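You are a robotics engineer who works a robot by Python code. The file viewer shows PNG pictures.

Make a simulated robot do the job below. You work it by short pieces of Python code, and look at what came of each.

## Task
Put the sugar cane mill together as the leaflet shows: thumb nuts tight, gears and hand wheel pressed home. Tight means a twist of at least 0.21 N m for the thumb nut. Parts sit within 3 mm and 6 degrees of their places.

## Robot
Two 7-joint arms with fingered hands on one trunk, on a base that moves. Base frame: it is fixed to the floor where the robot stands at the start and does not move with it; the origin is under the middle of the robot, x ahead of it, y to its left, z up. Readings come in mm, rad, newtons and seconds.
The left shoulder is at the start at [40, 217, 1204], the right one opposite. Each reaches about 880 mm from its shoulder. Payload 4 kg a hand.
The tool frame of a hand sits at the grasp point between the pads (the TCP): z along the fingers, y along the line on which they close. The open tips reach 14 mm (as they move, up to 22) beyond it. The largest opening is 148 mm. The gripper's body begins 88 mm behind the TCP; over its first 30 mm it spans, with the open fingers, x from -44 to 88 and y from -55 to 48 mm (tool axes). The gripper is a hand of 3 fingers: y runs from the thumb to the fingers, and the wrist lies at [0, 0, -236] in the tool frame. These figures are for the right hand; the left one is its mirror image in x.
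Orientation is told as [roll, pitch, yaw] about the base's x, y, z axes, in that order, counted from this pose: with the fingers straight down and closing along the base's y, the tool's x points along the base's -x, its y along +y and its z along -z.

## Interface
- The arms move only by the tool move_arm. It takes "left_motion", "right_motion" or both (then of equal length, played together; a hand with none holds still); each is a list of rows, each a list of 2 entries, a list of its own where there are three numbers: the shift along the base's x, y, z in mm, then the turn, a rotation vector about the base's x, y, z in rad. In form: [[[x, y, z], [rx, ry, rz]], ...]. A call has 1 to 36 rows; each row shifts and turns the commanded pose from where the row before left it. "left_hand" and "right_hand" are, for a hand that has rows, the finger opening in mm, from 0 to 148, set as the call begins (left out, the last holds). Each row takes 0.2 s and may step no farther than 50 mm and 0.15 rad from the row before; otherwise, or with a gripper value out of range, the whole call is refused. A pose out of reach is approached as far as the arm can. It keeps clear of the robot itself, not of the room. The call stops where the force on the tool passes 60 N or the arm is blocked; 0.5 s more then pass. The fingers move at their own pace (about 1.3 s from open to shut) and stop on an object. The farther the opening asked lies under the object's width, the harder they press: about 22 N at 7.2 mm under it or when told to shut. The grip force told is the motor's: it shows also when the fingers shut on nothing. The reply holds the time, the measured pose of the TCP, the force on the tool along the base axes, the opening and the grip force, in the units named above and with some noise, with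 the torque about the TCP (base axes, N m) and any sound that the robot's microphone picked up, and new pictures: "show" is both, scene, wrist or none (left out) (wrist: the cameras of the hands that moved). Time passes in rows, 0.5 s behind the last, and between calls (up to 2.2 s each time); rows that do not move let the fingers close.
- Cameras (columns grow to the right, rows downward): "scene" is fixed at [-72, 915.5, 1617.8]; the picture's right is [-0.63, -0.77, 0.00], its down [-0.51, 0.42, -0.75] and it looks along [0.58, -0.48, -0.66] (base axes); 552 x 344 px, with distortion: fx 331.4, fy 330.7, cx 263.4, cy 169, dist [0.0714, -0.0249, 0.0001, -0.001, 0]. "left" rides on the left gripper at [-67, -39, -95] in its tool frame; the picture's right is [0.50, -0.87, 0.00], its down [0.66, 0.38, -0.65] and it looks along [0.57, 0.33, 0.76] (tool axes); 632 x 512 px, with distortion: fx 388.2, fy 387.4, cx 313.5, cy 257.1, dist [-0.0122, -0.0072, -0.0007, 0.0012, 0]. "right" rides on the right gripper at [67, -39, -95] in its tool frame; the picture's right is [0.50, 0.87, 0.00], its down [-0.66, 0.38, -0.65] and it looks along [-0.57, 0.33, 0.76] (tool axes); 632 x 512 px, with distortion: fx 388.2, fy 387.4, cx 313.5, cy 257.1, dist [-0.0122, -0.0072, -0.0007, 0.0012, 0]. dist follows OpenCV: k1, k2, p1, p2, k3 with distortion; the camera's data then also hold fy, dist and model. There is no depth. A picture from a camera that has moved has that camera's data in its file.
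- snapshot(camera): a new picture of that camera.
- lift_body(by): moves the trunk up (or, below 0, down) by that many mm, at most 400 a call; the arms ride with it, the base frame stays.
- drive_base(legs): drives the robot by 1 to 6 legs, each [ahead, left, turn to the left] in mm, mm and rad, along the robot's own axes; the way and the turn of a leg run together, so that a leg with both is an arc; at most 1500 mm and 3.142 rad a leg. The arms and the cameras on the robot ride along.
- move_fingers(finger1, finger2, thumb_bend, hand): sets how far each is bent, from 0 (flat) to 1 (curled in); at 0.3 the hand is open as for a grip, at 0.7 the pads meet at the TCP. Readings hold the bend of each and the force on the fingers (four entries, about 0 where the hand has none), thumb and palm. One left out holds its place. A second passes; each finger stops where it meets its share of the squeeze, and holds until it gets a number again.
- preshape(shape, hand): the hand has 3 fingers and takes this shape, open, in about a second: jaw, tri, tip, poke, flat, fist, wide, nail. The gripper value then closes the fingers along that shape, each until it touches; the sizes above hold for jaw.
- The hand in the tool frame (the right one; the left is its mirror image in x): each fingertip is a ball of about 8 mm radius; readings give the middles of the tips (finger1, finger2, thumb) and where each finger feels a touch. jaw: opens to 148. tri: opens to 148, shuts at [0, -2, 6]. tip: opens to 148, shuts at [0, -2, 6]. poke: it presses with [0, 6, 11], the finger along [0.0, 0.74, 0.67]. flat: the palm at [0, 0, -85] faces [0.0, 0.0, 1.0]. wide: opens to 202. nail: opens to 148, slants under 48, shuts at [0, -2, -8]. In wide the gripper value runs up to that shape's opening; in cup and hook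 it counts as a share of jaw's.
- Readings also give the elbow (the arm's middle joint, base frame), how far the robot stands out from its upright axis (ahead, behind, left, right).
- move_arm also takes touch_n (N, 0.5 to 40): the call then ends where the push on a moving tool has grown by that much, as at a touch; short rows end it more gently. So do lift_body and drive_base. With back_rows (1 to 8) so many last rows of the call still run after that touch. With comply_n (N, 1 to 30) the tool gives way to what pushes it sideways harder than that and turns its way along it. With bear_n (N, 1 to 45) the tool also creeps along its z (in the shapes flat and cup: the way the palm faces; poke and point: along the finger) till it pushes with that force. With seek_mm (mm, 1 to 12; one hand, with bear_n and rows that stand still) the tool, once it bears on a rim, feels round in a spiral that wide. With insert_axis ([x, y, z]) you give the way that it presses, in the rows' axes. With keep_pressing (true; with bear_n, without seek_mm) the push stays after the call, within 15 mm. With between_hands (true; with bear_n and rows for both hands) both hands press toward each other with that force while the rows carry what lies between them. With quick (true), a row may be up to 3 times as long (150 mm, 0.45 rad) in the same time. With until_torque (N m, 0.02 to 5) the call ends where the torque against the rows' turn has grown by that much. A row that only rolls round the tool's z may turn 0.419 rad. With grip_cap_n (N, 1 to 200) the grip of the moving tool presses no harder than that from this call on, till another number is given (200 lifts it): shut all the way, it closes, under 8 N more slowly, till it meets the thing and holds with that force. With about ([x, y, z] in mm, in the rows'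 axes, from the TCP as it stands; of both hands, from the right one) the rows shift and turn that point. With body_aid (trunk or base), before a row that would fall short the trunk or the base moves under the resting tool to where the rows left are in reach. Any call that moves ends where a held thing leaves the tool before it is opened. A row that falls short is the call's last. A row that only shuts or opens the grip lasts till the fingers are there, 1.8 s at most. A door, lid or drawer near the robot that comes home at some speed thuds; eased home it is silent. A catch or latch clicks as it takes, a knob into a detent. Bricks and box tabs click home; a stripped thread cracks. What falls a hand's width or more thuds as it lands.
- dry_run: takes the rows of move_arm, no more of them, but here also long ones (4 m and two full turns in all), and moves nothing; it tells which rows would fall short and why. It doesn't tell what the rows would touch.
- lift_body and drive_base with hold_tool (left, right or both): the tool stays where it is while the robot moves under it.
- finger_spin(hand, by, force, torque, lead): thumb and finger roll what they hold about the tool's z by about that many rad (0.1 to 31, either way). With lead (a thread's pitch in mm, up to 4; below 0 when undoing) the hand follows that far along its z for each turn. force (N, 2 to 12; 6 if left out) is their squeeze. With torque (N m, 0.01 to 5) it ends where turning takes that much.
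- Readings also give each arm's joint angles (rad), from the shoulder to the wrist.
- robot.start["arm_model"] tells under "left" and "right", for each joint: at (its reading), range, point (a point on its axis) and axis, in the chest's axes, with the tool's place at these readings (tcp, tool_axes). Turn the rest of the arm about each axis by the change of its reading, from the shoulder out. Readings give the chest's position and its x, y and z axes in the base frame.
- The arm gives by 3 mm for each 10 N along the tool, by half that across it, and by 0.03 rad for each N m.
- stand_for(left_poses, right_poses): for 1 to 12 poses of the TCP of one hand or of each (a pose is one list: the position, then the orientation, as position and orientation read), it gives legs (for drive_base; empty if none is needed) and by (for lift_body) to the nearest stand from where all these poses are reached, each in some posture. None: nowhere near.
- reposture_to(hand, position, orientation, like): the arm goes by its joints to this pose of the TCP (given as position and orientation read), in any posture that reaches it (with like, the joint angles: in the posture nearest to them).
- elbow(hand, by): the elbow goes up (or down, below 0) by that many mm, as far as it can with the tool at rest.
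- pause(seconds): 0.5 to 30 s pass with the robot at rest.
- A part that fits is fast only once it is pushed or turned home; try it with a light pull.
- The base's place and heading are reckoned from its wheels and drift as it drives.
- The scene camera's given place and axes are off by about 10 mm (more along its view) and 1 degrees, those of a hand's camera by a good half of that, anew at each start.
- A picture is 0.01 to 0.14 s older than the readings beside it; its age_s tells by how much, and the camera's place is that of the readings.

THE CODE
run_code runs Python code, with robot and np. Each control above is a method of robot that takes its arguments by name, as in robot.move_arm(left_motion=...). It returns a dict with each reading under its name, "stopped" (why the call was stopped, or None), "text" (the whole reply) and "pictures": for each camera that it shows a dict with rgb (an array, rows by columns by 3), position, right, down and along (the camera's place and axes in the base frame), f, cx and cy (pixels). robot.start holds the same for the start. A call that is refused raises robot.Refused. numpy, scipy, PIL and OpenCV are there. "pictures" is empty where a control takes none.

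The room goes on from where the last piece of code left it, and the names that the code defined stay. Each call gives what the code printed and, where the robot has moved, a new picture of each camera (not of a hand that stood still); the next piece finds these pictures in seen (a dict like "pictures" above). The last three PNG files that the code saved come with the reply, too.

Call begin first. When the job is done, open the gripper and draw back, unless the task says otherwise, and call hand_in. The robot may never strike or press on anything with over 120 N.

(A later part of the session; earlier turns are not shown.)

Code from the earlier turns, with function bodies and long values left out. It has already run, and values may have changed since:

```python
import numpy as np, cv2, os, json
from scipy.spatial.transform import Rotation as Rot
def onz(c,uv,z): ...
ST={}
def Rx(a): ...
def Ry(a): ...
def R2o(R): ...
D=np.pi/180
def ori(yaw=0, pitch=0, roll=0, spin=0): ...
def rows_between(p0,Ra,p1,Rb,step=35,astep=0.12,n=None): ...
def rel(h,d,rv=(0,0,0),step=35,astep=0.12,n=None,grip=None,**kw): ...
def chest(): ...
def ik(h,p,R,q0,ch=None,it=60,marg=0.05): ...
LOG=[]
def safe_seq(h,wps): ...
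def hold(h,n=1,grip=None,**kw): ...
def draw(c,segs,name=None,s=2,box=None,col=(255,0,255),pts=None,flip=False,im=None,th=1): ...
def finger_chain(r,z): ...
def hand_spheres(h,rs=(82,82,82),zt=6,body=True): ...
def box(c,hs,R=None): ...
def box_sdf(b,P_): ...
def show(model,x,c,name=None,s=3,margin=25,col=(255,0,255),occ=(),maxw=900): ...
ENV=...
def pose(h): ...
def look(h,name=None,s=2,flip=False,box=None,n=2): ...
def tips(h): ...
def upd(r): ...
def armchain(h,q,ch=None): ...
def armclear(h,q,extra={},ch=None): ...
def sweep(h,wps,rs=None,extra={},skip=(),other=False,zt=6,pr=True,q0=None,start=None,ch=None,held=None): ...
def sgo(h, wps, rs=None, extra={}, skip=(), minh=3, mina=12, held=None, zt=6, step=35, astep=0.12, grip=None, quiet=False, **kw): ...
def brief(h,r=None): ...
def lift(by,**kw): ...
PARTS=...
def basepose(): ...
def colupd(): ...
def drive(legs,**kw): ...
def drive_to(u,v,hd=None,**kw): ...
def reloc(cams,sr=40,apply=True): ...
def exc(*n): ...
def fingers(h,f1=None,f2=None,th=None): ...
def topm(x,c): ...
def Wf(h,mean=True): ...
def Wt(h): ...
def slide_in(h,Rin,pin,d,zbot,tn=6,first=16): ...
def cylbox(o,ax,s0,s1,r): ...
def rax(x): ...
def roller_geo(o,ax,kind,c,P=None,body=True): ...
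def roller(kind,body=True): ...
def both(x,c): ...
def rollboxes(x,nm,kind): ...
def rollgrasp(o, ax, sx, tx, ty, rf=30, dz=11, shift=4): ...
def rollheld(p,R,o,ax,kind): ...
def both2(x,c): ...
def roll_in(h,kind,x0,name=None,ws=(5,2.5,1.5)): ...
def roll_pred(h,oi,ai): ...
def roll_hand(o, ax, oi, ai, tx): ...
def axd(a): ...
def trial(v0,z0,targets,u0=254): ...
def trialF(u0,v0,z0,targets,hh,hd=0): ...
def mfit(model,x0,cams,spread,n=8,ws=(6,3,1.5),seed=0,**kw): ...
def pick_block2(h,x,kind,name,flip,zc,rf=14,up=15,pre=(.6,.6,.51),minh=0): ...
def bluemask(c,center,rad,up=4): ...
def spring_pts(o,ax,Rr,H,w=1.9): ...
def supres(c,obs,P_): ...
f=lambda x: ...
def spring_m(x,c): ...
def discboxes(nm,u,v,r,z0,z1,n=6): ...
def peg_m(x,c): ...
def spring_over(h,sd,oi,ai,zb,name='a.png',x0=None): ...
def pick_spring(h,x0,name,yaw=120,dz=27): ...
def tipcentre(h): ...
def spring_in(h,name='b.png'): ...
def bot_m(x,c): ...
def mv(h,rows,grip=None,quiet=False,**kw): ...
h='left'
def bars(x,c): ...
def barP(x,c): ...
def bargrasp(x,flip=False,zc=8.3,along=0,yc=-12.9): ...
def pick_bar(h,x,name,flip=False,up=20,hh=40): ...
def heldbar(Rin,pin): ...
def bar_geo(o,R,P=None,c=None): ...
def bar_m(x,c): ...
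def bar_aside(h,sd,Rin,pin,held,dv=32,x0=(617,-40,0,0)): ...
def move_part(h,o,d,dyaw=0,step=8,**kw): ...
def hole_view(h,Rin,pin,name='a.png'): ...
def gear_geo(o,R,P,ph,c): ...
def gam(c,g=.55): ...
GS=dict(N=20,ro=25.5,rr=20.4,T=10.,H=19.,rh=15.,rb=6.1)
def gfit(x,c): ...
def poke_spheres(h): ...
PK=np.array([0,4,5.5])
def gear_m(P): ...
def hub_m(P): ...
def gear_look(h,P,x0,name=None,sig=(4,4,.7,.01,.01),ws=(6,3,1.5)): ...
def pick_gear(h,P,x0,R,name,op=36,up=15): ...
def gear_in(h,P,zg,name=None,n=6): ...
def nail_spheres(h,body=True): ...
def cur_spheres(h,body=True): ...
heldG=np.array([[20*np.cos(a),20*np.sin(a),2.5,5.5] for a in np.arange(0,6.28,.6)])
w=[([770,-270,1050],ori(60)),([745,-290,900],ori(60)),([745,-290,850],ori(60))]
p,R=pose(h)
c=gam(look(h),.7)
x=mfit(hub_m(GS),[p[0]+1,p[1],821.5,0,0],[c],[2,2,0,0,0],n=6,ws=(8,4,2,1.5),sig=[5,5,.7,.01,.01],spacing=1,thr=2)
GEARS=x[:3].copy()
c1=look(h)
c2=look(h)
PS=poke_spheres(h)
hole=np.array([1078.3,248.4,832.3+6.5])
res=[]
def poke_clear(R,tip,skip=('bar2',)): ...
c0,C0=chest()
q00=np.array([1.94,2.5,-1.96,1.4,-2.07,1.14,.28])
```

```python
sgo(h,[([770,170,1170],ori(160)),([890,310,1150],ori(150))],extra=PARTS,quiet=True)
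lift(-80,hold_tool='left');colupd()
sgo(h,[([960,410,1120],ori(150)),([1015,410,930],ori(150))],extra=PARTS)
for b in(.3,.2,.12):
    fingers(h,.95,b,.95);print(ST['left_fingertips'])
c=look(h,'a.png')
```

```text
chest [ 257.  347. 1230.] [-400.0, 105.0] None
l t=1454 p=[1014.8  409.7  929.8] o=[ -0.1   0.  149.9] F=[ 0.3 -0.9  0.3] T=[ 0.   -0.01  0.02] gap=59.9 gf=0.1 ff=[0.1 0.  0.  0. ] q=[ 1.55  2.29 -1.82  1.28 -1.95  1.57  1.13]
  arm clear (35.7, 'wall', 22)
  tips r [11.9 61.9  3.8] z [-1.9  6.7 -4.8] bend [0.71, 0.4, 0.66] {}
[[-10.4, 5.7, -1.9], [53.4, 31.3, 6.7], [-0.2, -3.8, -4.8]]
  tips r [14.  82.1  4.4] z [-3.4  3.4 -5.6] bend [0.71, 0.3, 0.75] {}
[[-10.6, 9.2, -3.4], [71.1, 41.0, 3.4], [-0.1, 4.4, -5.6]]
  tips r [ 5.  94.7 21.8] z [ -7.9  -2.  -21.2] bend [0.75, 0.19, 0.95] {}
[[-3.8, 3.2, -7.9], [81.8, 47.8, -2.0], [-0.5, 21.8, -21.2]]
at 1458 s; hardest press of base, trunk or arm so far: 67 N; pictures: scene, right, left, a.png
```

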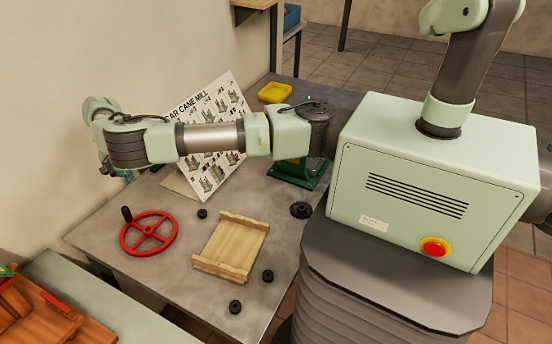

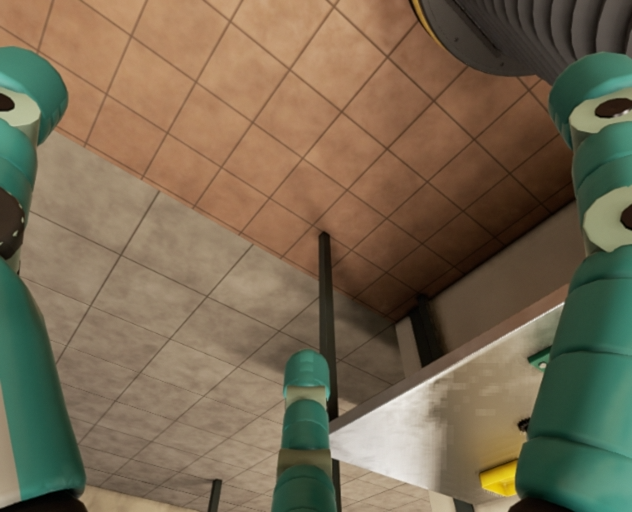

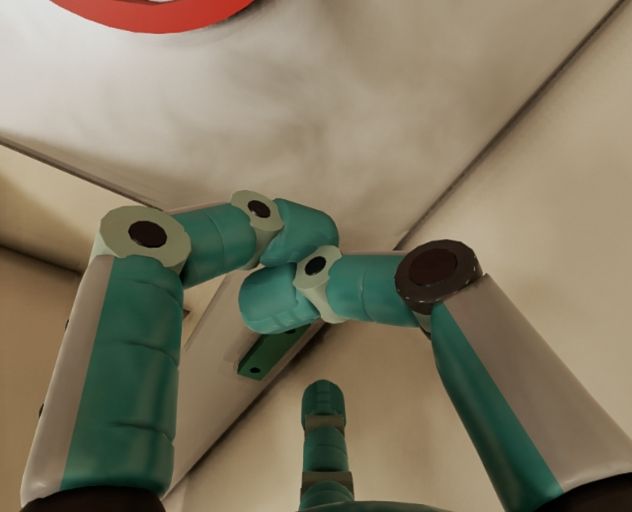

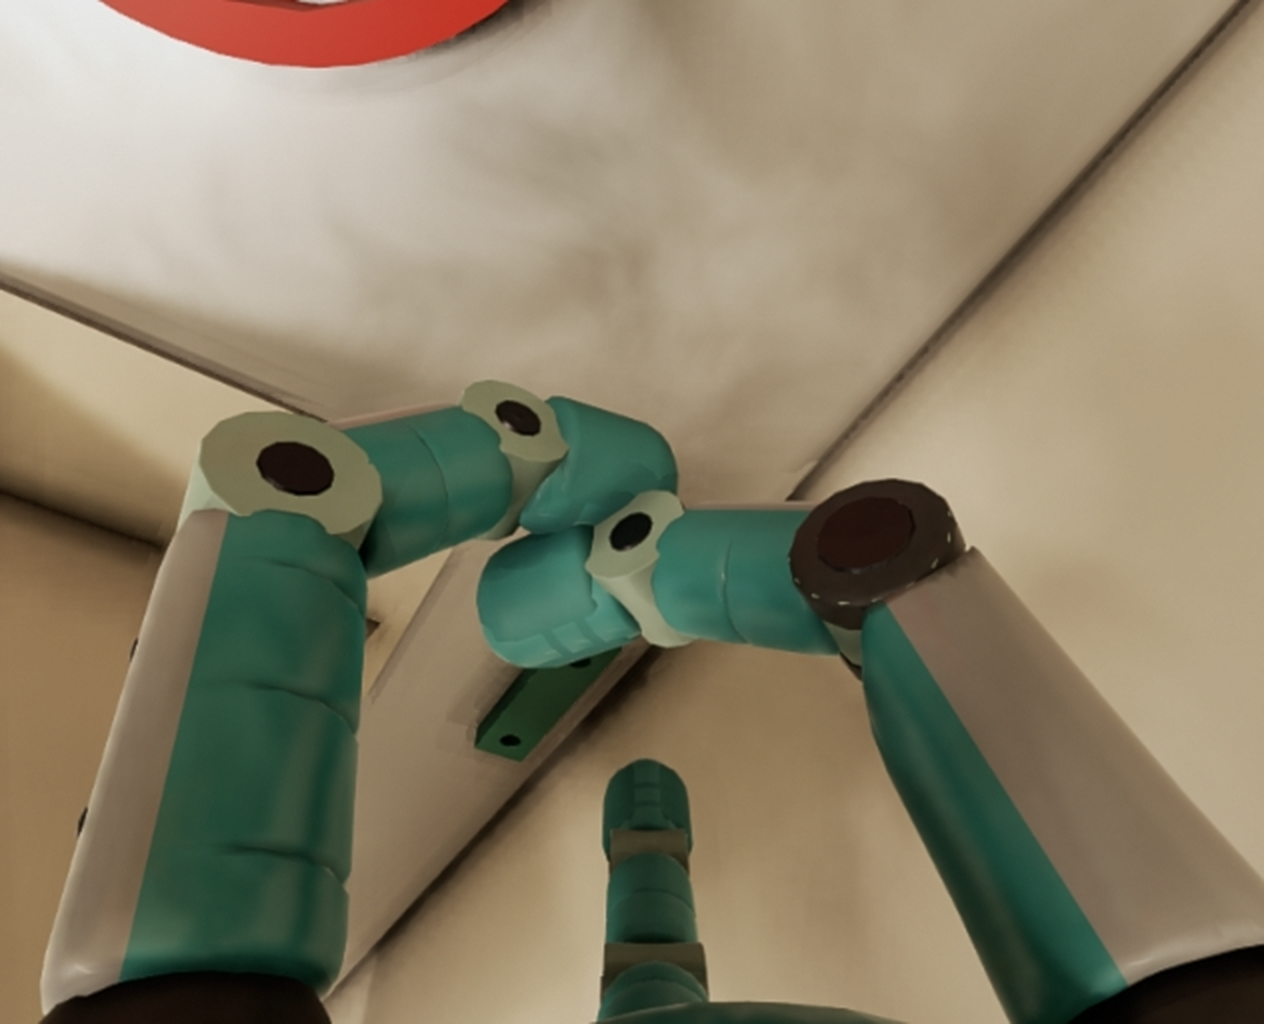

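```python
brief('left');tips('left');print(ST['left_fingertips'])
c=look('left','a.png',s=1.5)
c2=look('scene','b.png',s=2)
for k in ['wall','leaf','stand','prop','prop2']: print(k,ENV[k])
```

```text
l t=1458 p=[1014.8  409.7  930. ] o=[ -0.2   0.1 149.9] F=[-0.5  0.1  0.3] T=[ 0.03  0.01 -0.01] gap=8.4 gf=0.0 ff=[0.1 0.  0.1 0. ] q=[ 1.55  2.29 -1.82  1.28 -1.95  1.57  1.13]
  tips r [ 5.  94.7 21.8] z [ -7.9  -2.  -21.2] bend [0.75, 0.19, 0.95] {}
[[-3.8, 3.2, -7.9], [81.8, 47.8, -2.0], [-0.5, 21.8, -21.2]]
wall (array([1209.,    0., 1200.]), array([ 100., 2000., 1000.]), array([[1., 0., 0.],
       [0., 1., 0.],
       [0., 0., 1.]]))
leaf (array([894.5,  95. , 953. ]), array([  2., 211., 150.]), array([[ 0.866,  0.   ,  0.5  ],
       [ 0.   ,  1.   ,  0.   ],
       [-0.5  ,  0.   ,  0.866]]))
stand (array([915.,  95., 823.]), array([ 95., 210.,   2.]), array([[1., 0., 0.],
       [0., 1., 0.],
       [0., 0., 1.]]))
prop (array([935.,  94., 900.]), array([  8., 128., 100.]), array([[ 0.866, -0.   , -0.5  ],
       [ 0.   ,  1.   , -0.   ],
       [ 0.5  ,  0.   ,  0.866]]))
prop2 (array([930.,  94., 850.]), array([ 50., 128.,  30.]), array([[1., 0., 0.],
       [0., 1., 0.],
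       [0., 0., 1.]]))
at 1458 s; hardest press of base, trunk or arm so far: 67 N; pictures: a.png, b.png
```

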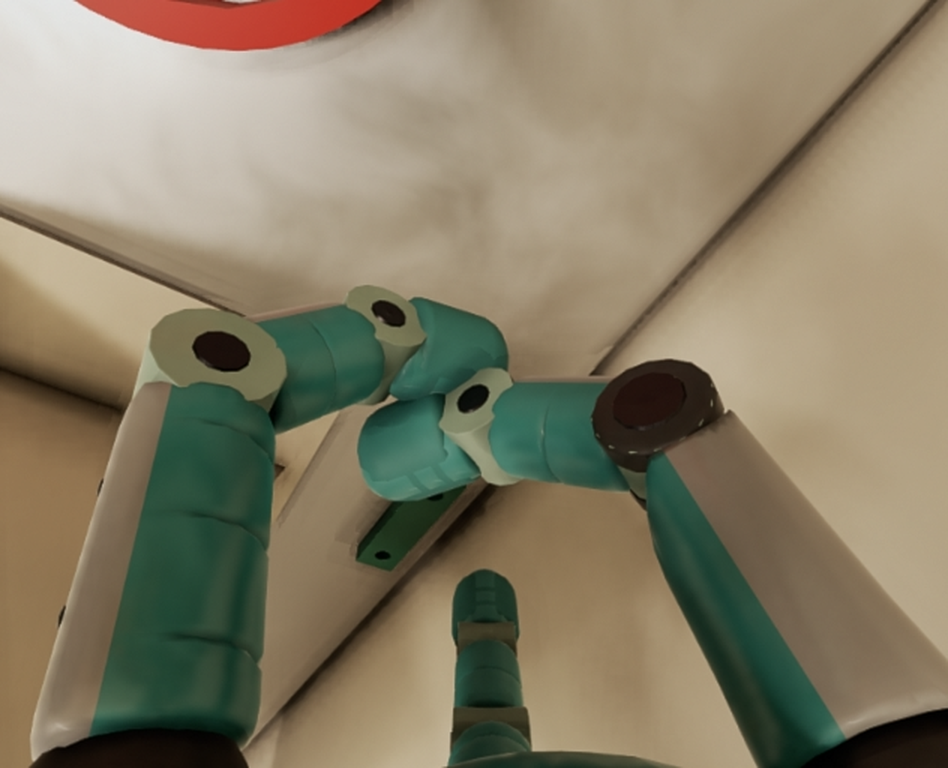

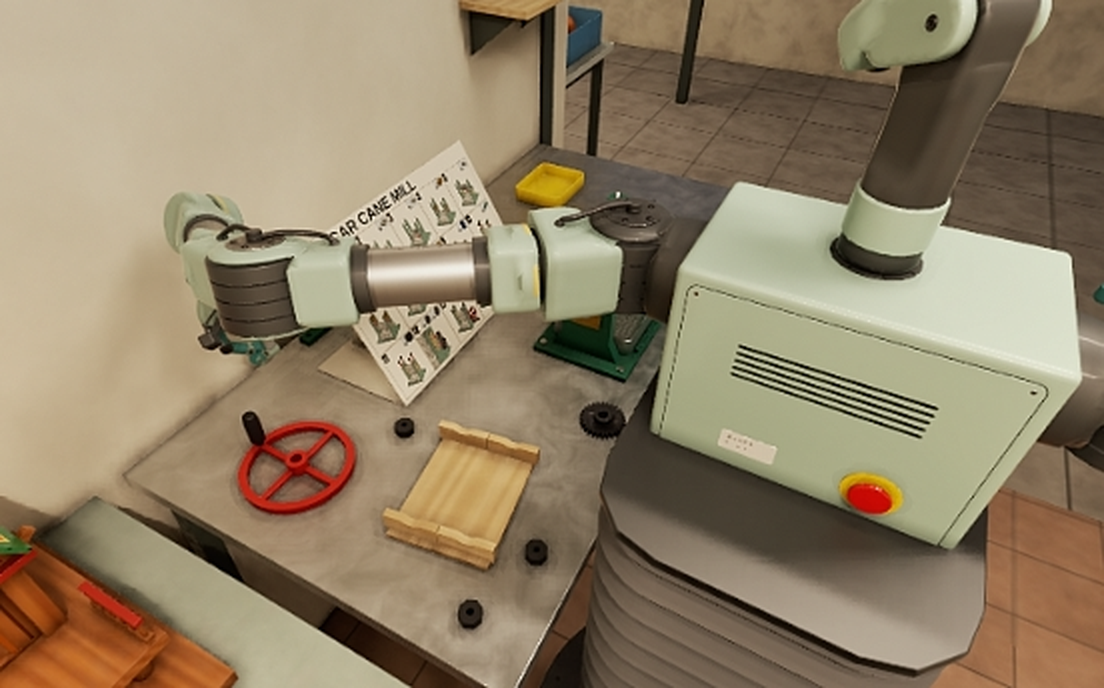

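```python
def any_spheres(h,body=True,T=None):
    sg=1 if h=='right' else -1;T=np.array(ST[h+'_fingertips']) if T is None else T;out=[]
    for k,d in enumerate([(0.866*sg,0.5),(-0.866*sg,0.5),(0,-1)]):
        r=T[k,:2]@np.array(d);c=finger_chain(r,T[k,2])
        for i in range(3):
            for t in np.linspace(0,1,6):
                q=c[i]+(c[i+1]-c[i])*t;out.append([d[0]*q[0],d[1]*q[0],q[1],8.5 if (i==2 and t>.5) else 10,k])
    S_=hand_spheres(h);out=np.array(out)
    return np.vstack([out,S_[S_[:,4]>=3]]) if body else out
c=LOG[-2];p,R=c['tcp'];S_=any_spheres('left',False)
Pw=S_[:,:3]@R.T+p
draw(c,[Pw[i*18:(i+1)*18] for i in range(3)],'a.png',s=1.5)
for r_,z_ in [(94.7,-2),(82,6),(-5,-7.9),(-21.8,-21.2)]: print(np.round(finger_chain(r_,z_),1).tolist())
```

```text
[[36.0, -88.0], [68.8, -50.2], [86.9, -20.3], [95.0, -2.0]]
[[36.0, -88.0], [61.5, -45.0], [75.6, -12.9], [82.0, 6.0]]
[[36.0, -88.0], [38.4, -38.1], [14.5, -12.6], [-5.0, -8.0]]
[[36.0, -88.0], [27.6, -38.7], [-2.0, -20.0], [-22.0, -21.0]]
at 1458 s; hardest press of base, trunk or arm so far: 67 N; pictures: a.png
```

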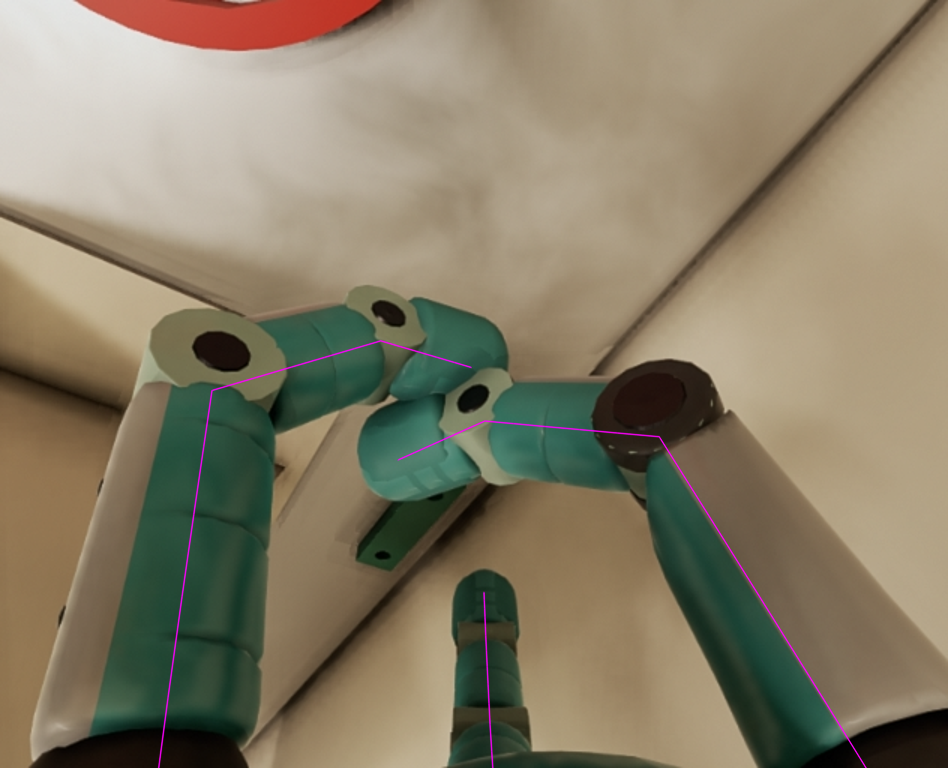

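```python
_cs_prev=cur_spheres
def cur_spheres(h,body=True):
    if ST[h+'_shape']=='jaw' and max(ST[h+'_bend'])>.72: return any_spheres(h,body)
    return _cs_prev(h,body)
print(ST['left_shape'])
h='left'
T=np.array(ST['left_fingertips']);T2=T.copy();T2[1]=[73.5,42.5,4.]
S_=any_spheres(h,True,T2);tip=T2[1]
res=[]
for yaw in range(110,181,10):
  for rx in (0,-4,-8):
    for ry in (0,-4,4):
      R=Rx(rx*D)@Ry(ry*D)@ori(yaw);p=np.array([1078.3,248.4,838.8])-R@tip
      Pw=S_[:,:3]@R.T+p
      dd={k:float((box_sdf(ENV[k],Pw)-S_[:,3]).min()) for k in ['wall','leaf','stand','prop']}
      tb=float((box_sdf(ENV['table'],Pw)-S_[:,3])[S_[:,4]!=1].min())
      q,e1,e2=ik(h,p,R,np.array(ST['left_joint angles']),None,it=30,marg=0.0);ac=armclear(h,q,PARTS)
      res.append((min(dd['wall'],dd['leaf'],tb+8,ac[0]),yaw,rx,ry,p.round(0),{k:round(v) for k,v in dd.items()},round(tb),ac,round(e1,1)))
res.sort(key=lambda a:-a[0])
for r_ in res[:14]: print(r_)
```

```text
fingers
(14.3, 140, -8, -4, array([1049.,  328.,  830.]), {'wall': 19, 'leaf': 29, 'stand': 25, 'prop': 84}, 8, (14.3, 'wall', 22), np.float64(0.1))
(11.6, 140, -4, -4, array([1049.,  328.,  835.]), {'wall': 19, 'leaf': 18, 'stand': 28, 'prop': 84}, 13, (11.6, 'leaf', 22), np.float64(0.1))
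(11.1, 150, -8, 0, array([1036.,  322.,  833.]), {'wall': 18, 'leaf': 27, 'stand': 17, 'prop': 84}, 11, (11.1, 'wall', 22), np.float64(0.1))
(11.0, 150, -4, 0, array([1036.,  322.,  838.]), {'wall': 18, 'leaf': 18, 'stand': 20, 'prop': 84}, 16, (11.0, 'leaf', 22), np.float64(0.1))
(8.8, 150, -8, -4, array([1036.,  321.,  830.]), {'wall': 22, 'leaf': 16, 'stand': 13, 'prop': 84}, 8, (8.8, 'leaf', 22), np.float64(0.0))
(6.3, 160, -4, 4, array([1024.,  314.,  842.]), {'wall': 13, 'leaf': 19, 'stand': 20, 'prop': 78}, 21, (6.3, 'wall', 22), np.float64(0.1))
(6.3, 160, -8, 4, array([1024.,  314.,  837.]), {'wall': 13, 'leaf': 26, 'stand': 16, 'prop': 78}, 16, (6.3, 'wall', 22), np.float64(0.1))
(5.8, 160, -8, 0, array([1024.,  313.,  834.]), {'wall': 22, 'leaf': 13, 'stand': 11, 'prop': 76}, 12, (5.8, 'leaf', 22), np.float64(0.0))
(5.1, 170, -8, 4, array([1014.,  304.,  840.]), {'wall': 22, 'leaf': 12, 'stand': 15, 'prop': 64}, 19, (5.1, 'leaf', 22), np.float64(0.0))
(3.2, 140, 0, -4, array([1049.,  328.,  841.]), {'wall': 19, 'leaf': 11, 'stand': 31, 'prop': 84}, 19, (3.2, 'leaf', 19), np.float64(0.1))
(1.4, 150, 0, 0, array([1036.,  322.,  843.]), {'wall': 18, 'leaf': 12, 'stand': 24, 'prop': 84}, 21, (1.4, 'leaf', 19), np.float64(0.1))
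(0.2, 130, -8, -4, array([1063.,  332.,  830.]), {'wall': 5, 'leaf': 42, 'stand': 38, 'prop': 84}, 8, (0.2, 'wall', 22), np.float64(0.2))
(0.1, 130, 0, -4, array([1063.,  332.,  842.]), {'wall': 5, 'leaf': 25, 'stand': 44, 'prop': 84}, 20, (0.1, 'wall', 22), np.float64(0.1))
(0.1, 130, -4, -4, array([1063.,  332.,  836.]), {'wall': 5, 'leaf': 32, 'stand': 41, 'prop': 84}, 14, (0.1, 'wall', 22), np.float64(0.1))
at 1458 s; hardest press of base, trunk or arm so far: 67 N; pictures: none, as the robot has not moved
```

```python
def cur_spheres(h,body=True):
    if ST[h+'_shape']=='fingers' and max(ST[h+'_bend'])>.72: return any_spheres(h,body)
    return _cs_prev(h,body)
fingers('left',None,.27,None);print(ST['left_fingertips'])
tip=np.array(ST['left_fingertips'][1])
RD=Rx(-6*D)@Ry(-3*D)@ori(142)
HOLE=np.array([1078.3,248.4,838.8]);pD=HOLE-RD@tip;print(pD)
sweep('left',[(pD+[-8,50,40],RD),(pD+[0,0,25],RD),(pD,RD)],extra=exc('bar2'))
```

```text
tips r [ 0.7 85.7 24.1] z [-10.8   4.7 -30.8] bend [0.78, 0.27, 0.95] {}
[[0.0, 0.7, -10.8], [74.3, 42.7, 4.7], [-0.9, 24.1, -30.8]]
[1045.838  327.671  833.49 ]
  hand (28.3, 'wall', 'palm', 1.0) arm (21.4, 'wall', 22)  
  hand (20.3, 'wall', 'palm', 1.0) arm (13.4, 'wall', 22)  
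  hand (9.5, 'table', 'f2', 1.0) arm (13.4, 'wall', 22)
at 1460 s; hardest press of base, trunk or arm so far: 67 N; pictures: scene, left
```

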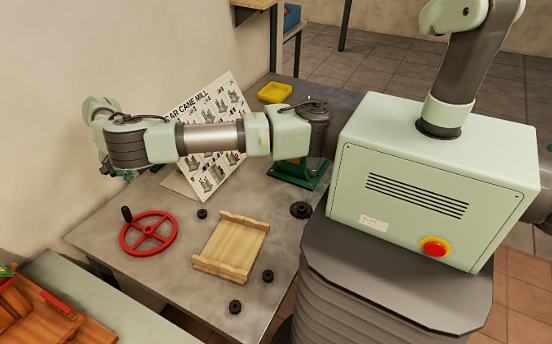

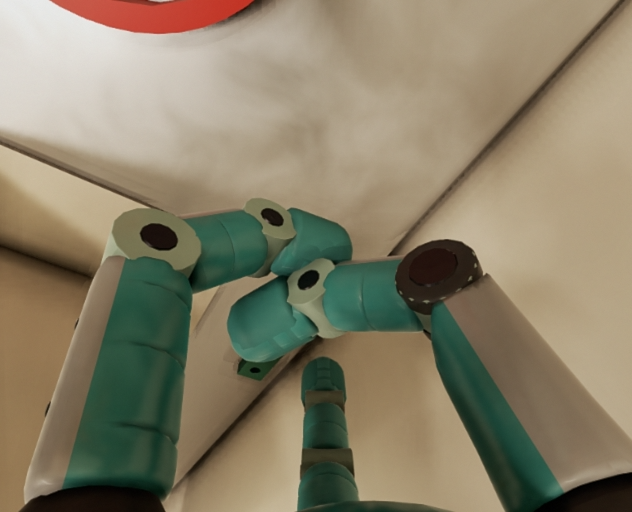

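```python
r=sgo('left',[(pD+[-6,35,35],RD)],extra=PARTS,step=15,touch_n=6);hold('left',2,quiet=True);tips('left')
c=look('left')
draw(c,bar_m(np.array([1078.3,215.4,821,0,0,89.7]),c)[0],'a.png',s=3,box=(170,250,450,512))
```

```text
l t=1464 p=[1039.6  362.7  868.5] o=[  2.8   6.  142.1] F=[-0.  -0.3  0.6] T=[-0.   -0.03  0.01] gap=21.6 gf=0.0 ff=[0.1 0.  0.1 0. ] q=[ 1.78  2.22 -1.98  1.15 -1.94  1.43  1.01]
  arm clear (22.1, 'wall', 22)
  tips r [ 8.9 85.7 27.4] z [-17.5   4.7 -33.8] bend [0.84, 0.27, 0.97] {}
at 1464 s; hardest press of base, trunk or arm so far: 67 N; pictures: scene, left, a.png
```

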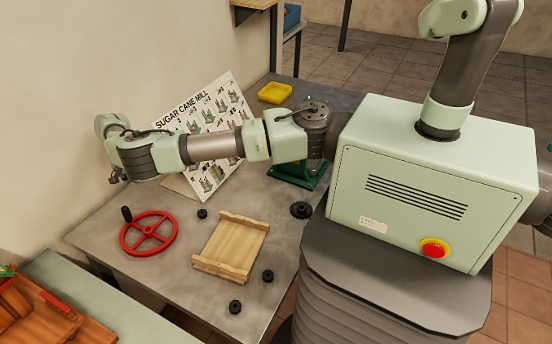

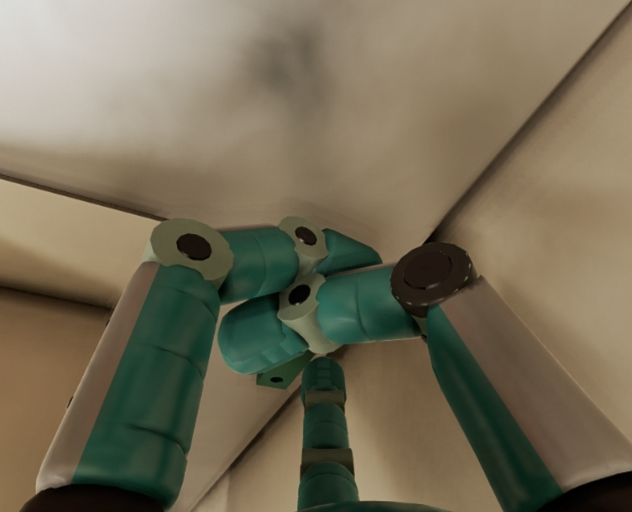

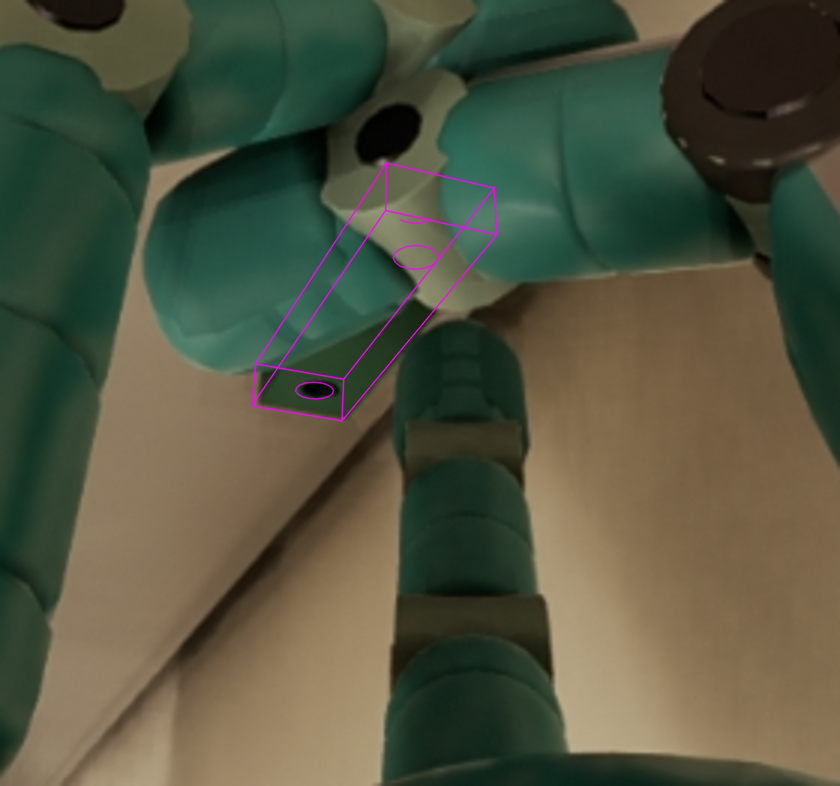

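```python
tip=np.array(ST['left_fingertips'][1]);pD=HOLE-RD@tip
r=sgo('left',[(pD+[0,0,14],RD)],extra=exc('bar2'),step=8,touch_n=5,mina=10);hold('left',2,quiet=True)
if not r['stopped']:
    r=rel('left',[0,0,-18],step=1,touch_n=3)
    r=hold('left',3);tips('left')
    p,R=pose('left');print('tip',(p+R@np.array(ST['left_fingertips'][1])).round(1))
c=look('left')
draw(c,bar_m(np.array([1078.3,215.4,821,0,0,89.7]),c)[0],'a.png',s=3,box=(170,250,450,512))
```

```text
l t=1467 p=[1045.8  327.7  847.3] o=[  2.8   6.  142.1] F=[-0.6 -1.  -0.5] T=[ 0.01  0.   -0.01] gap=21.6 gf=0.1 ff=[0.  0.1 0.  0. ] q=[ 1.87  2.15 -2.08  1.1  -1.94  1.39  1.06]
  arm clear (15.4, 'wall', 22)
l t=1472 p=[1046.1  327.4  831.3] o=[  3.    6.5 142.2] F=[ 0.1 -0.   2.4] T=[-0.25 -0.09  0.04] gap=23.4 gf=1.8 ff=[0.  3.1 0.  0. ] q=[ 1.92  2.15 -2.13  1.07 -1.92  1.35  1.06]
  STOPPED: stopped in row 18 (left hand): the force on the tool changed by as much as was asked; the commanded pose now l
l t=1474 p=[1046.1  327.5  831.5] o=[  3.    6.4 142.3] F=[0.7 1.  1.8] T=[-0.18 -0.03  0.08] gap=24.0 gf=1.2 ff=[0.  2.1 0.  0.1] q=[ 1.92  2.15 -2.13  1.07 -1.92  1.35  1.06]
  tips r [12.1 85.8 27.9] z [-16.9   4.5 -33.3] bend [0.84, 0.27, 1.0] {'left_touch': [None, [74.2, 45.1, 9.8], None]}
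tip [1078.4  248.1  837.6]
at 1474 s; hardest press of base, trunk or arm so far: 67 N; pictures: scene, left, a.png
```

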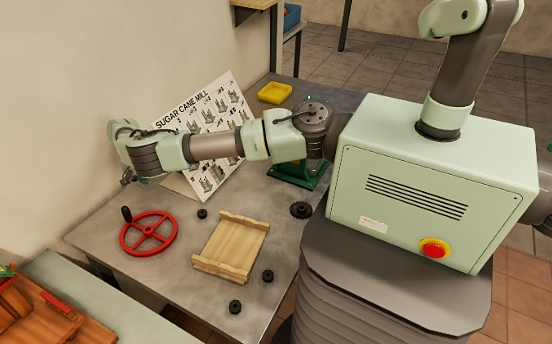

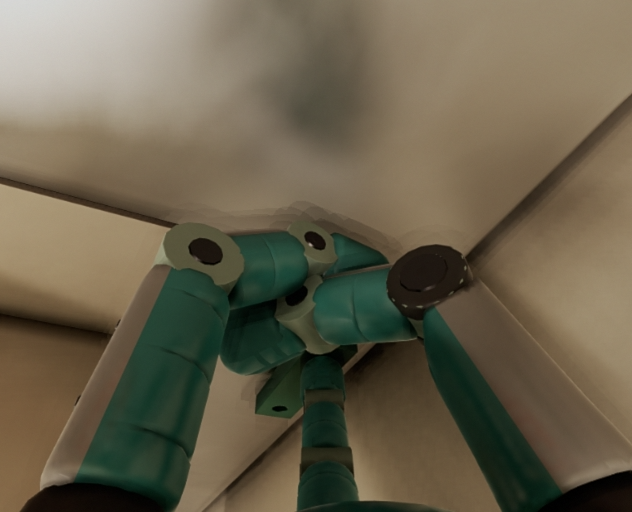

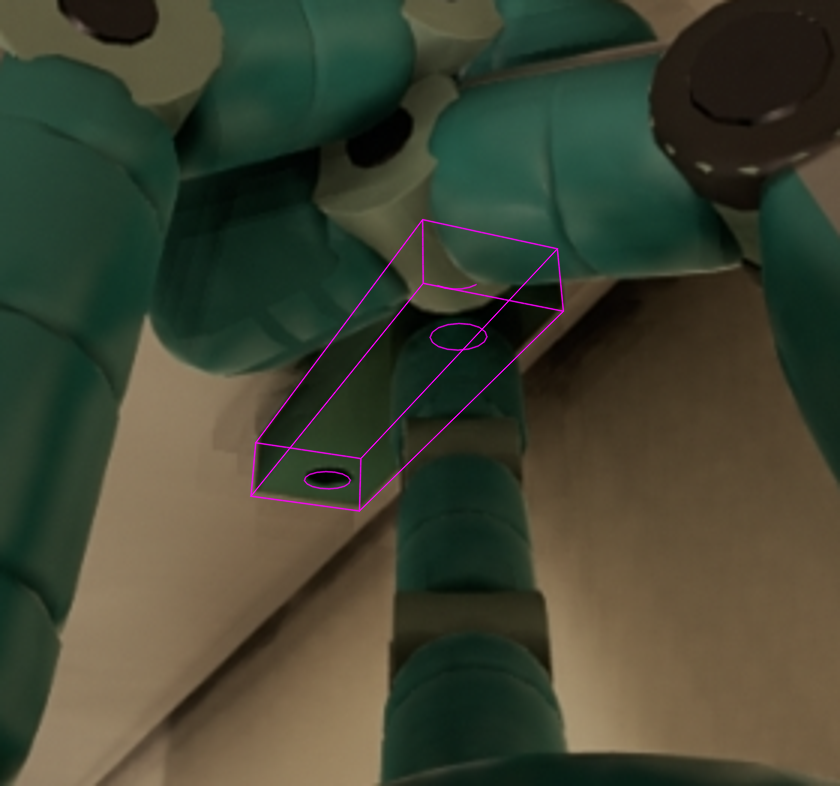

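```python
rel('left',[0,0,-.8],n=1);tips('left')
r=rel('left',[-2,30,0],step=3,touch_n=10);r=hold('left',2);tips('left')
p,R=pose('left');tp=p+R@np.array(ST['left_fingertips'][1]);print('tip',tp.round(1))
c=look('left')
draw(c,bar_m(np.array([tp[0]+.7,tp[1]-33,821,0,0,91]),c)[0],'a.png',s=3,box=(170,250,450,512))
```

```text
l t=1474 p=[1045.9  327.8  830.6] o=[  3.    6.4 142.3] F=[-0.2 -0.1  1.8] T=[-0.15 -0.04  0.  ] gap=24.0 gf=1.0 ff=[0.  2.2 0.  0.1] q=[ 1.92  2.15 -2.13  1.07 -1.92  1.35  1.05]
  tips r [13.5 86.6 26.3] z [-17.2   3.2 -33.4] bend [0.85, 0.26, 0.98] {'left_touch': [None, [76.7, 44.9, 9.9], None]}
l t=1477 p=[1043.9  357.9  830.5] o=[  3.    6.5 142.3] F=[1.  0.3 1.9] T=[-0.19 -0.08  0.04] gap=23.8 gf=0.8 ff=[0.  2.3 0.1 0.1] q=[ 1.89  2.19 -2.11  1.05 -1.9   1.34  0.99]
l t=1478 p=[1043.9  358.1  830.6] o=[  3.    6.4 142.1] F=[-0.2  0.8  1.7] T=[-0.15 -0.07 -0.1 ] gap=24.6 gf=1.4 ff=[0.1 2.5 0.  0. ] q=[ 1.89  2.19 -2.11  1.06 -1.9   1.34  0.99]
  tips r [13.3 86.4 27.6] z [-16.9   3.7 -33.4] bend [0.85, 0.26, 1.0] {'left_touch': [None, [76.8, 39.9, 8.5], None]}
tip [1078.1  279.   837.5]
at 1478 s; hardest press of base, trunk or arm so far: 67 N; pictures: scene, left, a.png
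```

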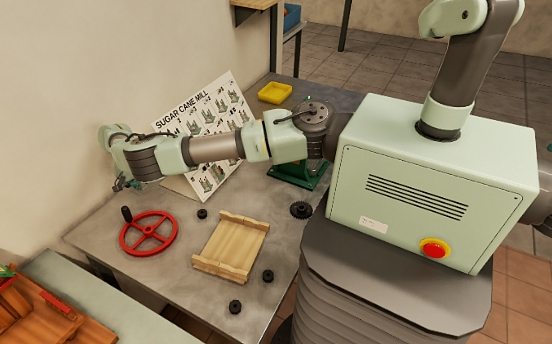

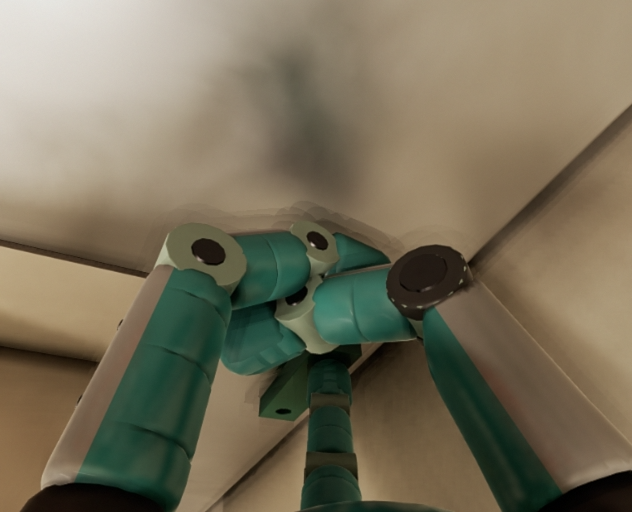

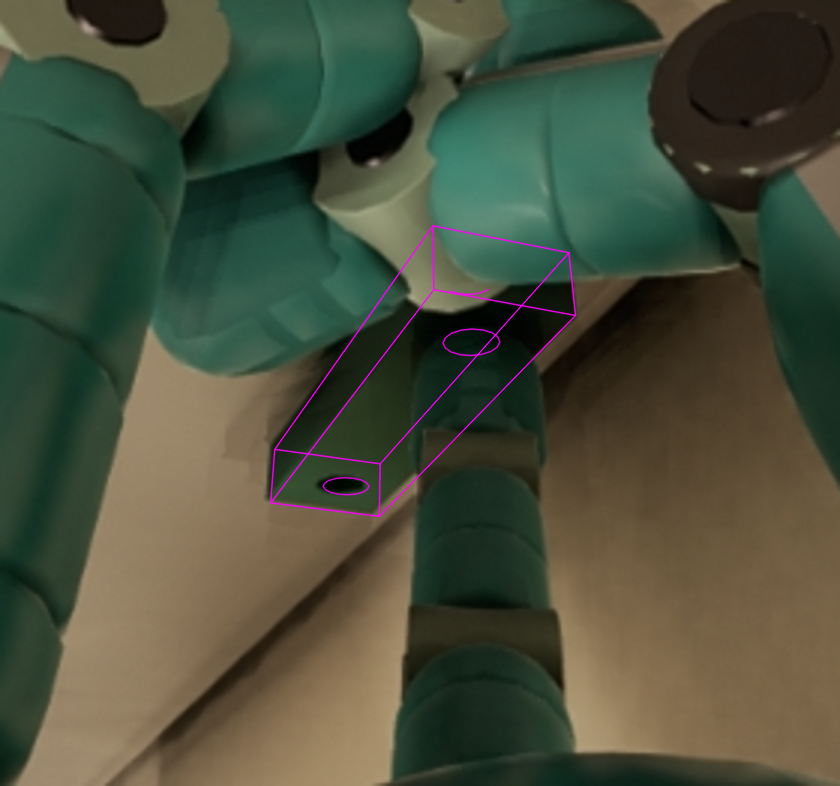

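```python
h='left';p0,R0_=pose(h);tipl=np.array(ST['left_fingertips'][1]);tp0=p0+R0_@tipl
def tractrix(hole0,far0,pts):
    hcur=np.array(hole0,float);cen=(hcur+np.array(far0))/2;L=55.;b=hcur+(np.array(far0)-hcur)/66*L
    for q in pts:
        for t in np.linspace(0,1,30)[1:]:
            hh=hcur+(np.array(q)-hcur)*t;d=hh-b;b=hh-d/np.linalg.norm(d)*L
        hcur=np.array(q,float)
    d=(hcur-b)/L;return hcur-33*d,np.degrees(np.arctan2(d[1],d[0]))
for pts in [[(1072,310),(1045,375),(1040,420)],[(1072,310),(1040,375),(1035,410)],[(1072,310),(1050,375),(1046,430)]]:
    cen,yw=tractrix(tp0[:2],tp0[:2]+[1,-66],pts);print(pts,cen.round(0),round(yw))
    wps=[(np.r_[q,tp0[2]]-R0_@tipl,R0_) for q in pts]
    sweep(h,wps,extra=exc('bar2'),skip=('table',))
    pg,Rg=bargrasp(np.r_[cen,821,0,0,yw],False);print(' pick',pg.round(0),(R2o(Rg)/D).round(0))
    sweep(h,[(pg,Rg)],rs=(26,26,41),extra=exc('bar2'),skip=('table',),start=(pg+[0,0,60],Rg),q0=sweep.q)
```

```text
[(1072, 310), (1045, 375), (1040, 420)] [1047.  388.] 101
  hand (22.3, 'whandle', 'cam', 1.0) arm (16.0, 'wall', 22)  
  hand (-9.3, 'whandle', 'f1', 1.0) arm (22.3, 'wall', 22)  
  hand (-13.3, 'whandle', 'f1', 0.25) arm (49.3, 'wall', 22)  
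 pick [1034.  385.  835.] [  0.   0. 101.]
  hand (6.5, 'wall', 'th', 0.0) arm (13.1, 'wall', 22)  
[(1072, 310), (1040, 375), (1035, 410)] [1043.  378.] 105
  hand (22.3, 'whandle', 'cam', 1.0) arm (16.0, 'wall', 22)  
  hand (-9.3, 'whandle', 'f1', 1.0) arm (22.3, 'wall', 22)  
  hand (-18.0, 'whandle', 'f1', 0.33) arm (54.3, 'wall', 22)  
 pick [1031.  375.  835.] [  0.   0. 105.]
  hand (10.3, 'wall', 'th', 0.0) arm (16.1, 'wall', 22)  
[(1072, 310), (1050, 375), (1046, 430)] [1051.  397.] 98
  hand (22.3, 'whandle', 'cam', 1.0) arm (16.0, 'wall', 22)  
  hand (-7.1, 'whandle', 'f1', 1.0) arm (22.3, 'wall', 22)  
  hand (-8.7, 'whandle', 'f1', 0.4) arm (44.3, 'wall', 22)  
 pick [1038.  396.  835.] [ 0.  0. 98.]
  hand (1.9, 'wall', 'th', 0.0) arm (9.1, 'wall', 22)
at 1478 s; hardest press of base, trunk or arm so far: 67 N; pictures: none, as the robot has not moved
```

```python
def RDy(y,ry=-3): return Rx(-6*D)@Ry(ry*D)@ori(y)
for pl in [[(1070,305,138,-3),(1048,340,128,-3),(1032,375,118,-2),(1026,408,110,-1)],[(1070,305,138,-3),(1048,340,126,-3),(1032,375,114,-2),(1028,412,106,-1)]]:
    pts=[q[:2] for q in pl];cen,yw=tractrix(tp0[:2],tp0[:2]+[1,-66],pts);print(pl,cen.round(0),round(yw))
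    wps=[(np.r_[q[:2],tp0[2]]-RDy(*q[2:])@tipl,RDy(*q[2:])) for q in pl]
    sweep(h,wps,extra=exc('bar2'),skip=('table',));print(safe_seq(h,wps)[:80],sweep.q.round(2))
    pg,Rg=bargrasp(np.r_[cen,821,0,0,yw],False);print(' pick',pg.round(0),(R2o(Rg)/D).round(0))
    sweep(h,[(pg,Rg)],rs=(26,26,41),extra=exc('bar2'),skip=('table',),start=(pg+[0,0,60],Rg),q0=sweep.q)
```

```text
[(1070, 305, 138, -3), (1048, 340, 128, -3), (1032, 375, 118, -2), (1026, 408, 110, -1)] [1036.  376.] 107
  hand (22.4, 'wall', 'palm', 0.0) arm (16.0, 'wall', 22)  
  hand (21.2, 'whandle', 'f1', 1.0) arm (18.3, 'wall', 22)  
  hand (15.0, 'whandle', 'f1', 0.67) arm (22.6, 'wall', 22)  
  hand (16.1, 'whandle', 'f1', 0.0) arm (12.5, 'wall', 22)  
every row is in reach [ 1.85  2.25 -2.12  0.73 -1.73  1.42 -0.02]
 pick [1023.  373.  835.] [  0.   0. 107.]
  hand (18.5, 'wall', 'th', 0.0) arm (23.1, 'leaf', 22)  
[(1070, 305, 138, -3), (1048, 340, 126, -3), (1032, 375, 114, -2), (1028, 412, 106, -1)] [1036.  380.] 105
  hand (22.4, 'wall', 'palm', 0.0) arm (16.0, 'wall', 22)  
  hand (22.8, 'whandle', 'f1', 1.0) arm (18.3, 'wall', 22)  
  hand (19.4, 'whandle', 'f1', 0.33) arm (16.6, 'wall', 22)  
  hand (11.5, 'wall', 'wrist', 1.0) arm (4.7, 'wall', 22)  
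every row is in reach [ 1.88  2.22 -2.15  0.63 -1.72  1.44 -0.16]
 pick [1024.  377.  835.] [  0.   0. 105.]
  hand (17.3, 'wall', 'th', 0.0) arm (23.2, 'wall', 22)
at 1478 s; hardest press of base, trunk or arm so far: 67 N; pictures: scene
```

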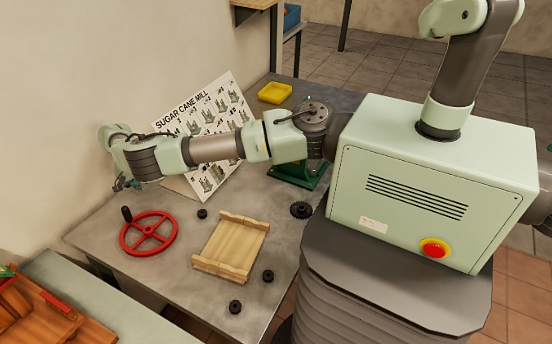

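```python
def drag(pl,a0):
    a=np.array(a0,float)
    for q in pl:
        q=np.array(q,float);n=int(np.linalg.norm(q[:2]-a[:2])/3.5)+1;p,R=pose('left');rows=[];tl=np.array(ST['left_fingertips'][1])
        pp=np.r_[a[:2],0]-RDy(*a[2:])@tl;Rp=RDy(*a[2:])
        for k in range(1,n+1):
            s=a+(q-a)*k/n;Rn=RDy(*s[2:]);pn=np.r_[s[:2],0]-Rn@tl
            rows.append([(pn-pp).tolist(),Rot.from_matrix(Rn@Rp.T).as_rotvec().tolist()]);pp,Rp=pn,Rn
        r=mv('left',rows,touch_n=8);p,R=pose('left');print('   tip',(p+R@np.array(ST['left_fingertips'][1])).round(1),armclear('left',ST['left_joint angles'],PARTS))
        a=q
        if r['stopped'] or ST['left_finger forces'][1]<.6: print('halt');break
    return a
```

```text
at 1478 s; hardest press of base, trunk or arm so far: 67 N; pictures: none, as the robot has not moved
```

```python
def drag(pl,a0):
    a=np.array(a0,float)
    for q in pl:
        q=np.array(q,float);n=int(np.linalg.norm(q[:2]-a[:2])/3.5)+1;rows=[];tl=np.array(ST['left_fingertips'][1])
        pp=np.r_[a[:2],0]-RDy(*a[2:])@tl;Rp=RDy(*a[2:])
        for k in range(1,n+1):
            s=a+(q-a)*k/n;Rn=RDy(*s[2:]);pn=np.r_[s[:2],0]-Rn@tl
            rows+=rows_between(pp,Rp,pn,Rn,n=1);pp,Rp=pn,Rn
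        r=mv('left',rows,touch_n=8);p,R=pose('left');print('   tip',(p+R@np.array(ST['left_fingertips'][1])).round(1),armclear('left',ST['left_joint angles'],PARTS))
        a=q
        if r['stopped'] or ST['left_finger forces'][1]<.6: print('halt');break
    return a
aD=drag([(1070,305,138,-3),(1048,340,128,-3)],(1078.1,279,142,-3))
c=look('left','a.png',s=3,box=(170,250,450,512))
```

```text
l t=1481 p=[1041.4  386.4  830.8] o=[  2.9   6.8 138.6] F=[-0.6 -1.   2.8] T=[-0.28 -0.1  -0.08] gap=24.6 gf=1.5 ff=[0.  2.8 0.  0. ] q=[ 1.86  2.23 -2.1   1.04 -1.86  1.33  0.87]
   tip [1069.1  303.3  837.7] (21.9, 'wall', 22)
l t=1484 p=[1034.4  424.8  830.8] o=[  1.3   6.6 128.1] F=[ 0.9 -0.3  0.3] T=[-0.   -0.01 -0.03] gap=24.0 gf=0.0 ff=[0.  0.  0.1 0. ] q=[ 1.82  2.27 -2.09  1.02 -1.82  1.32  0.62]
   tip [1046.7  339.9  835.2] (26.9, 'wall', 22)
halt
at 1484 s; hardest press of base, trunk or arm so far: 67 N; pictures: scene, left, a.png
```

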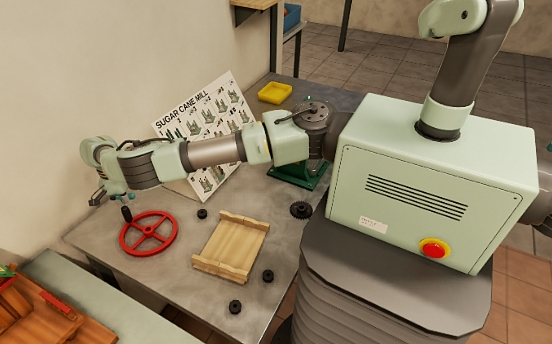

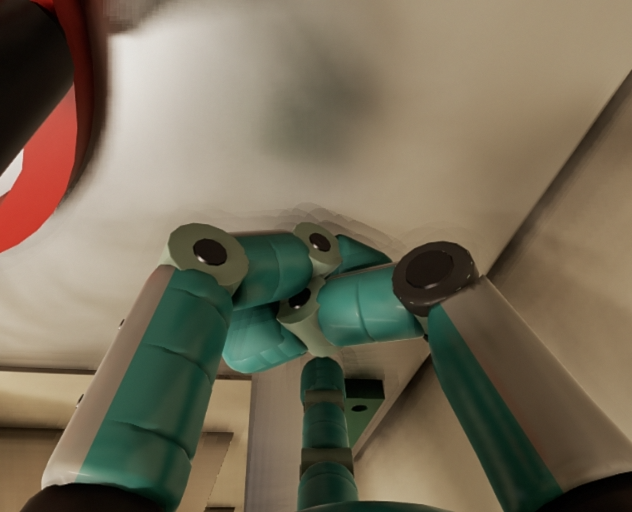

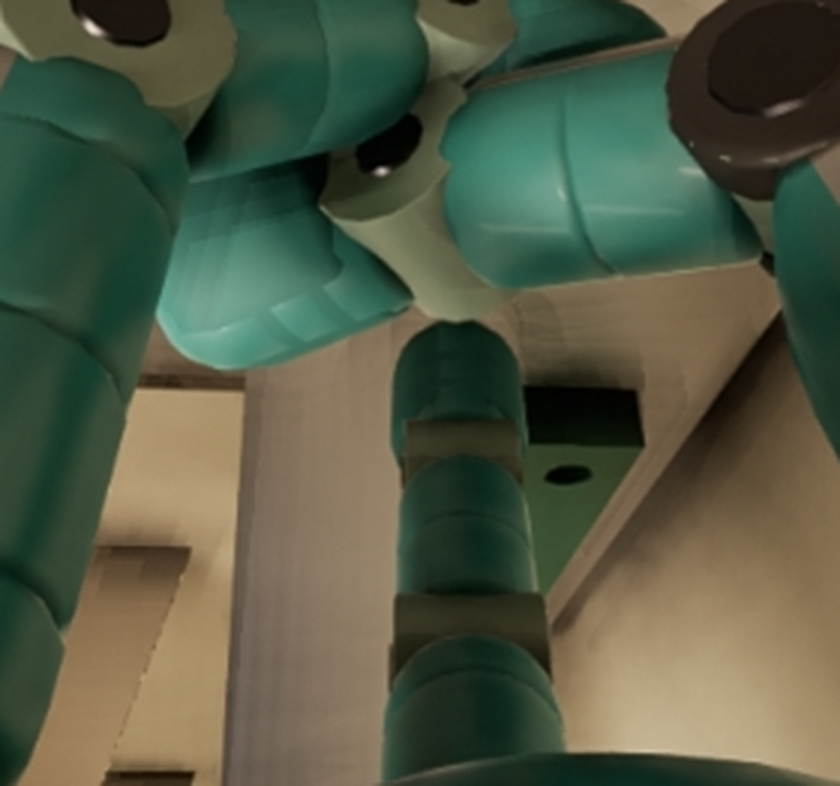

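```python
c=LOG[-1];print(onz(c,(170+568/3,250+473/3),832.3),onz(c,(170+638/3,250+390/3),821),onz(c,(170+643/3,250+445/3),832.3),onz(c,(170+540/3,250+592/3),832.3))
hp=onz(c,(170+568/3,250+473/3),832.3)
x=mfit(bar_m,np.r_[hp[0]+1,hp[1]-33,821,0,0,92],[c],[2,2,0,0,0,2],n=6,ws=(6,3,1.5),sig=[4,4,.01,.01,.01,4],spacing=1.5,thr=2)
show(bar_m,x,c,'a.png',s=5)
```

```text
[1076.812  290.242  832.3  ] [1089.1    303.496  821.   ] [1088.055  304.051  832.3  ] [1086.899  218.175  832.3  ]
  164 [1076.39  257.17  821.      0.      0.     90.18] [(64, 0.14)]
  164 [1076.33  257.16  821.      0.      0.     90.07] [(64, 0.14)]
  160 [1076.38  257.17  821.      0.      0.     90.16] [(64, 0.15)]
at 1484 s; hardest press of base, trunk or arm so far: 67 N; pictures: a.png
```

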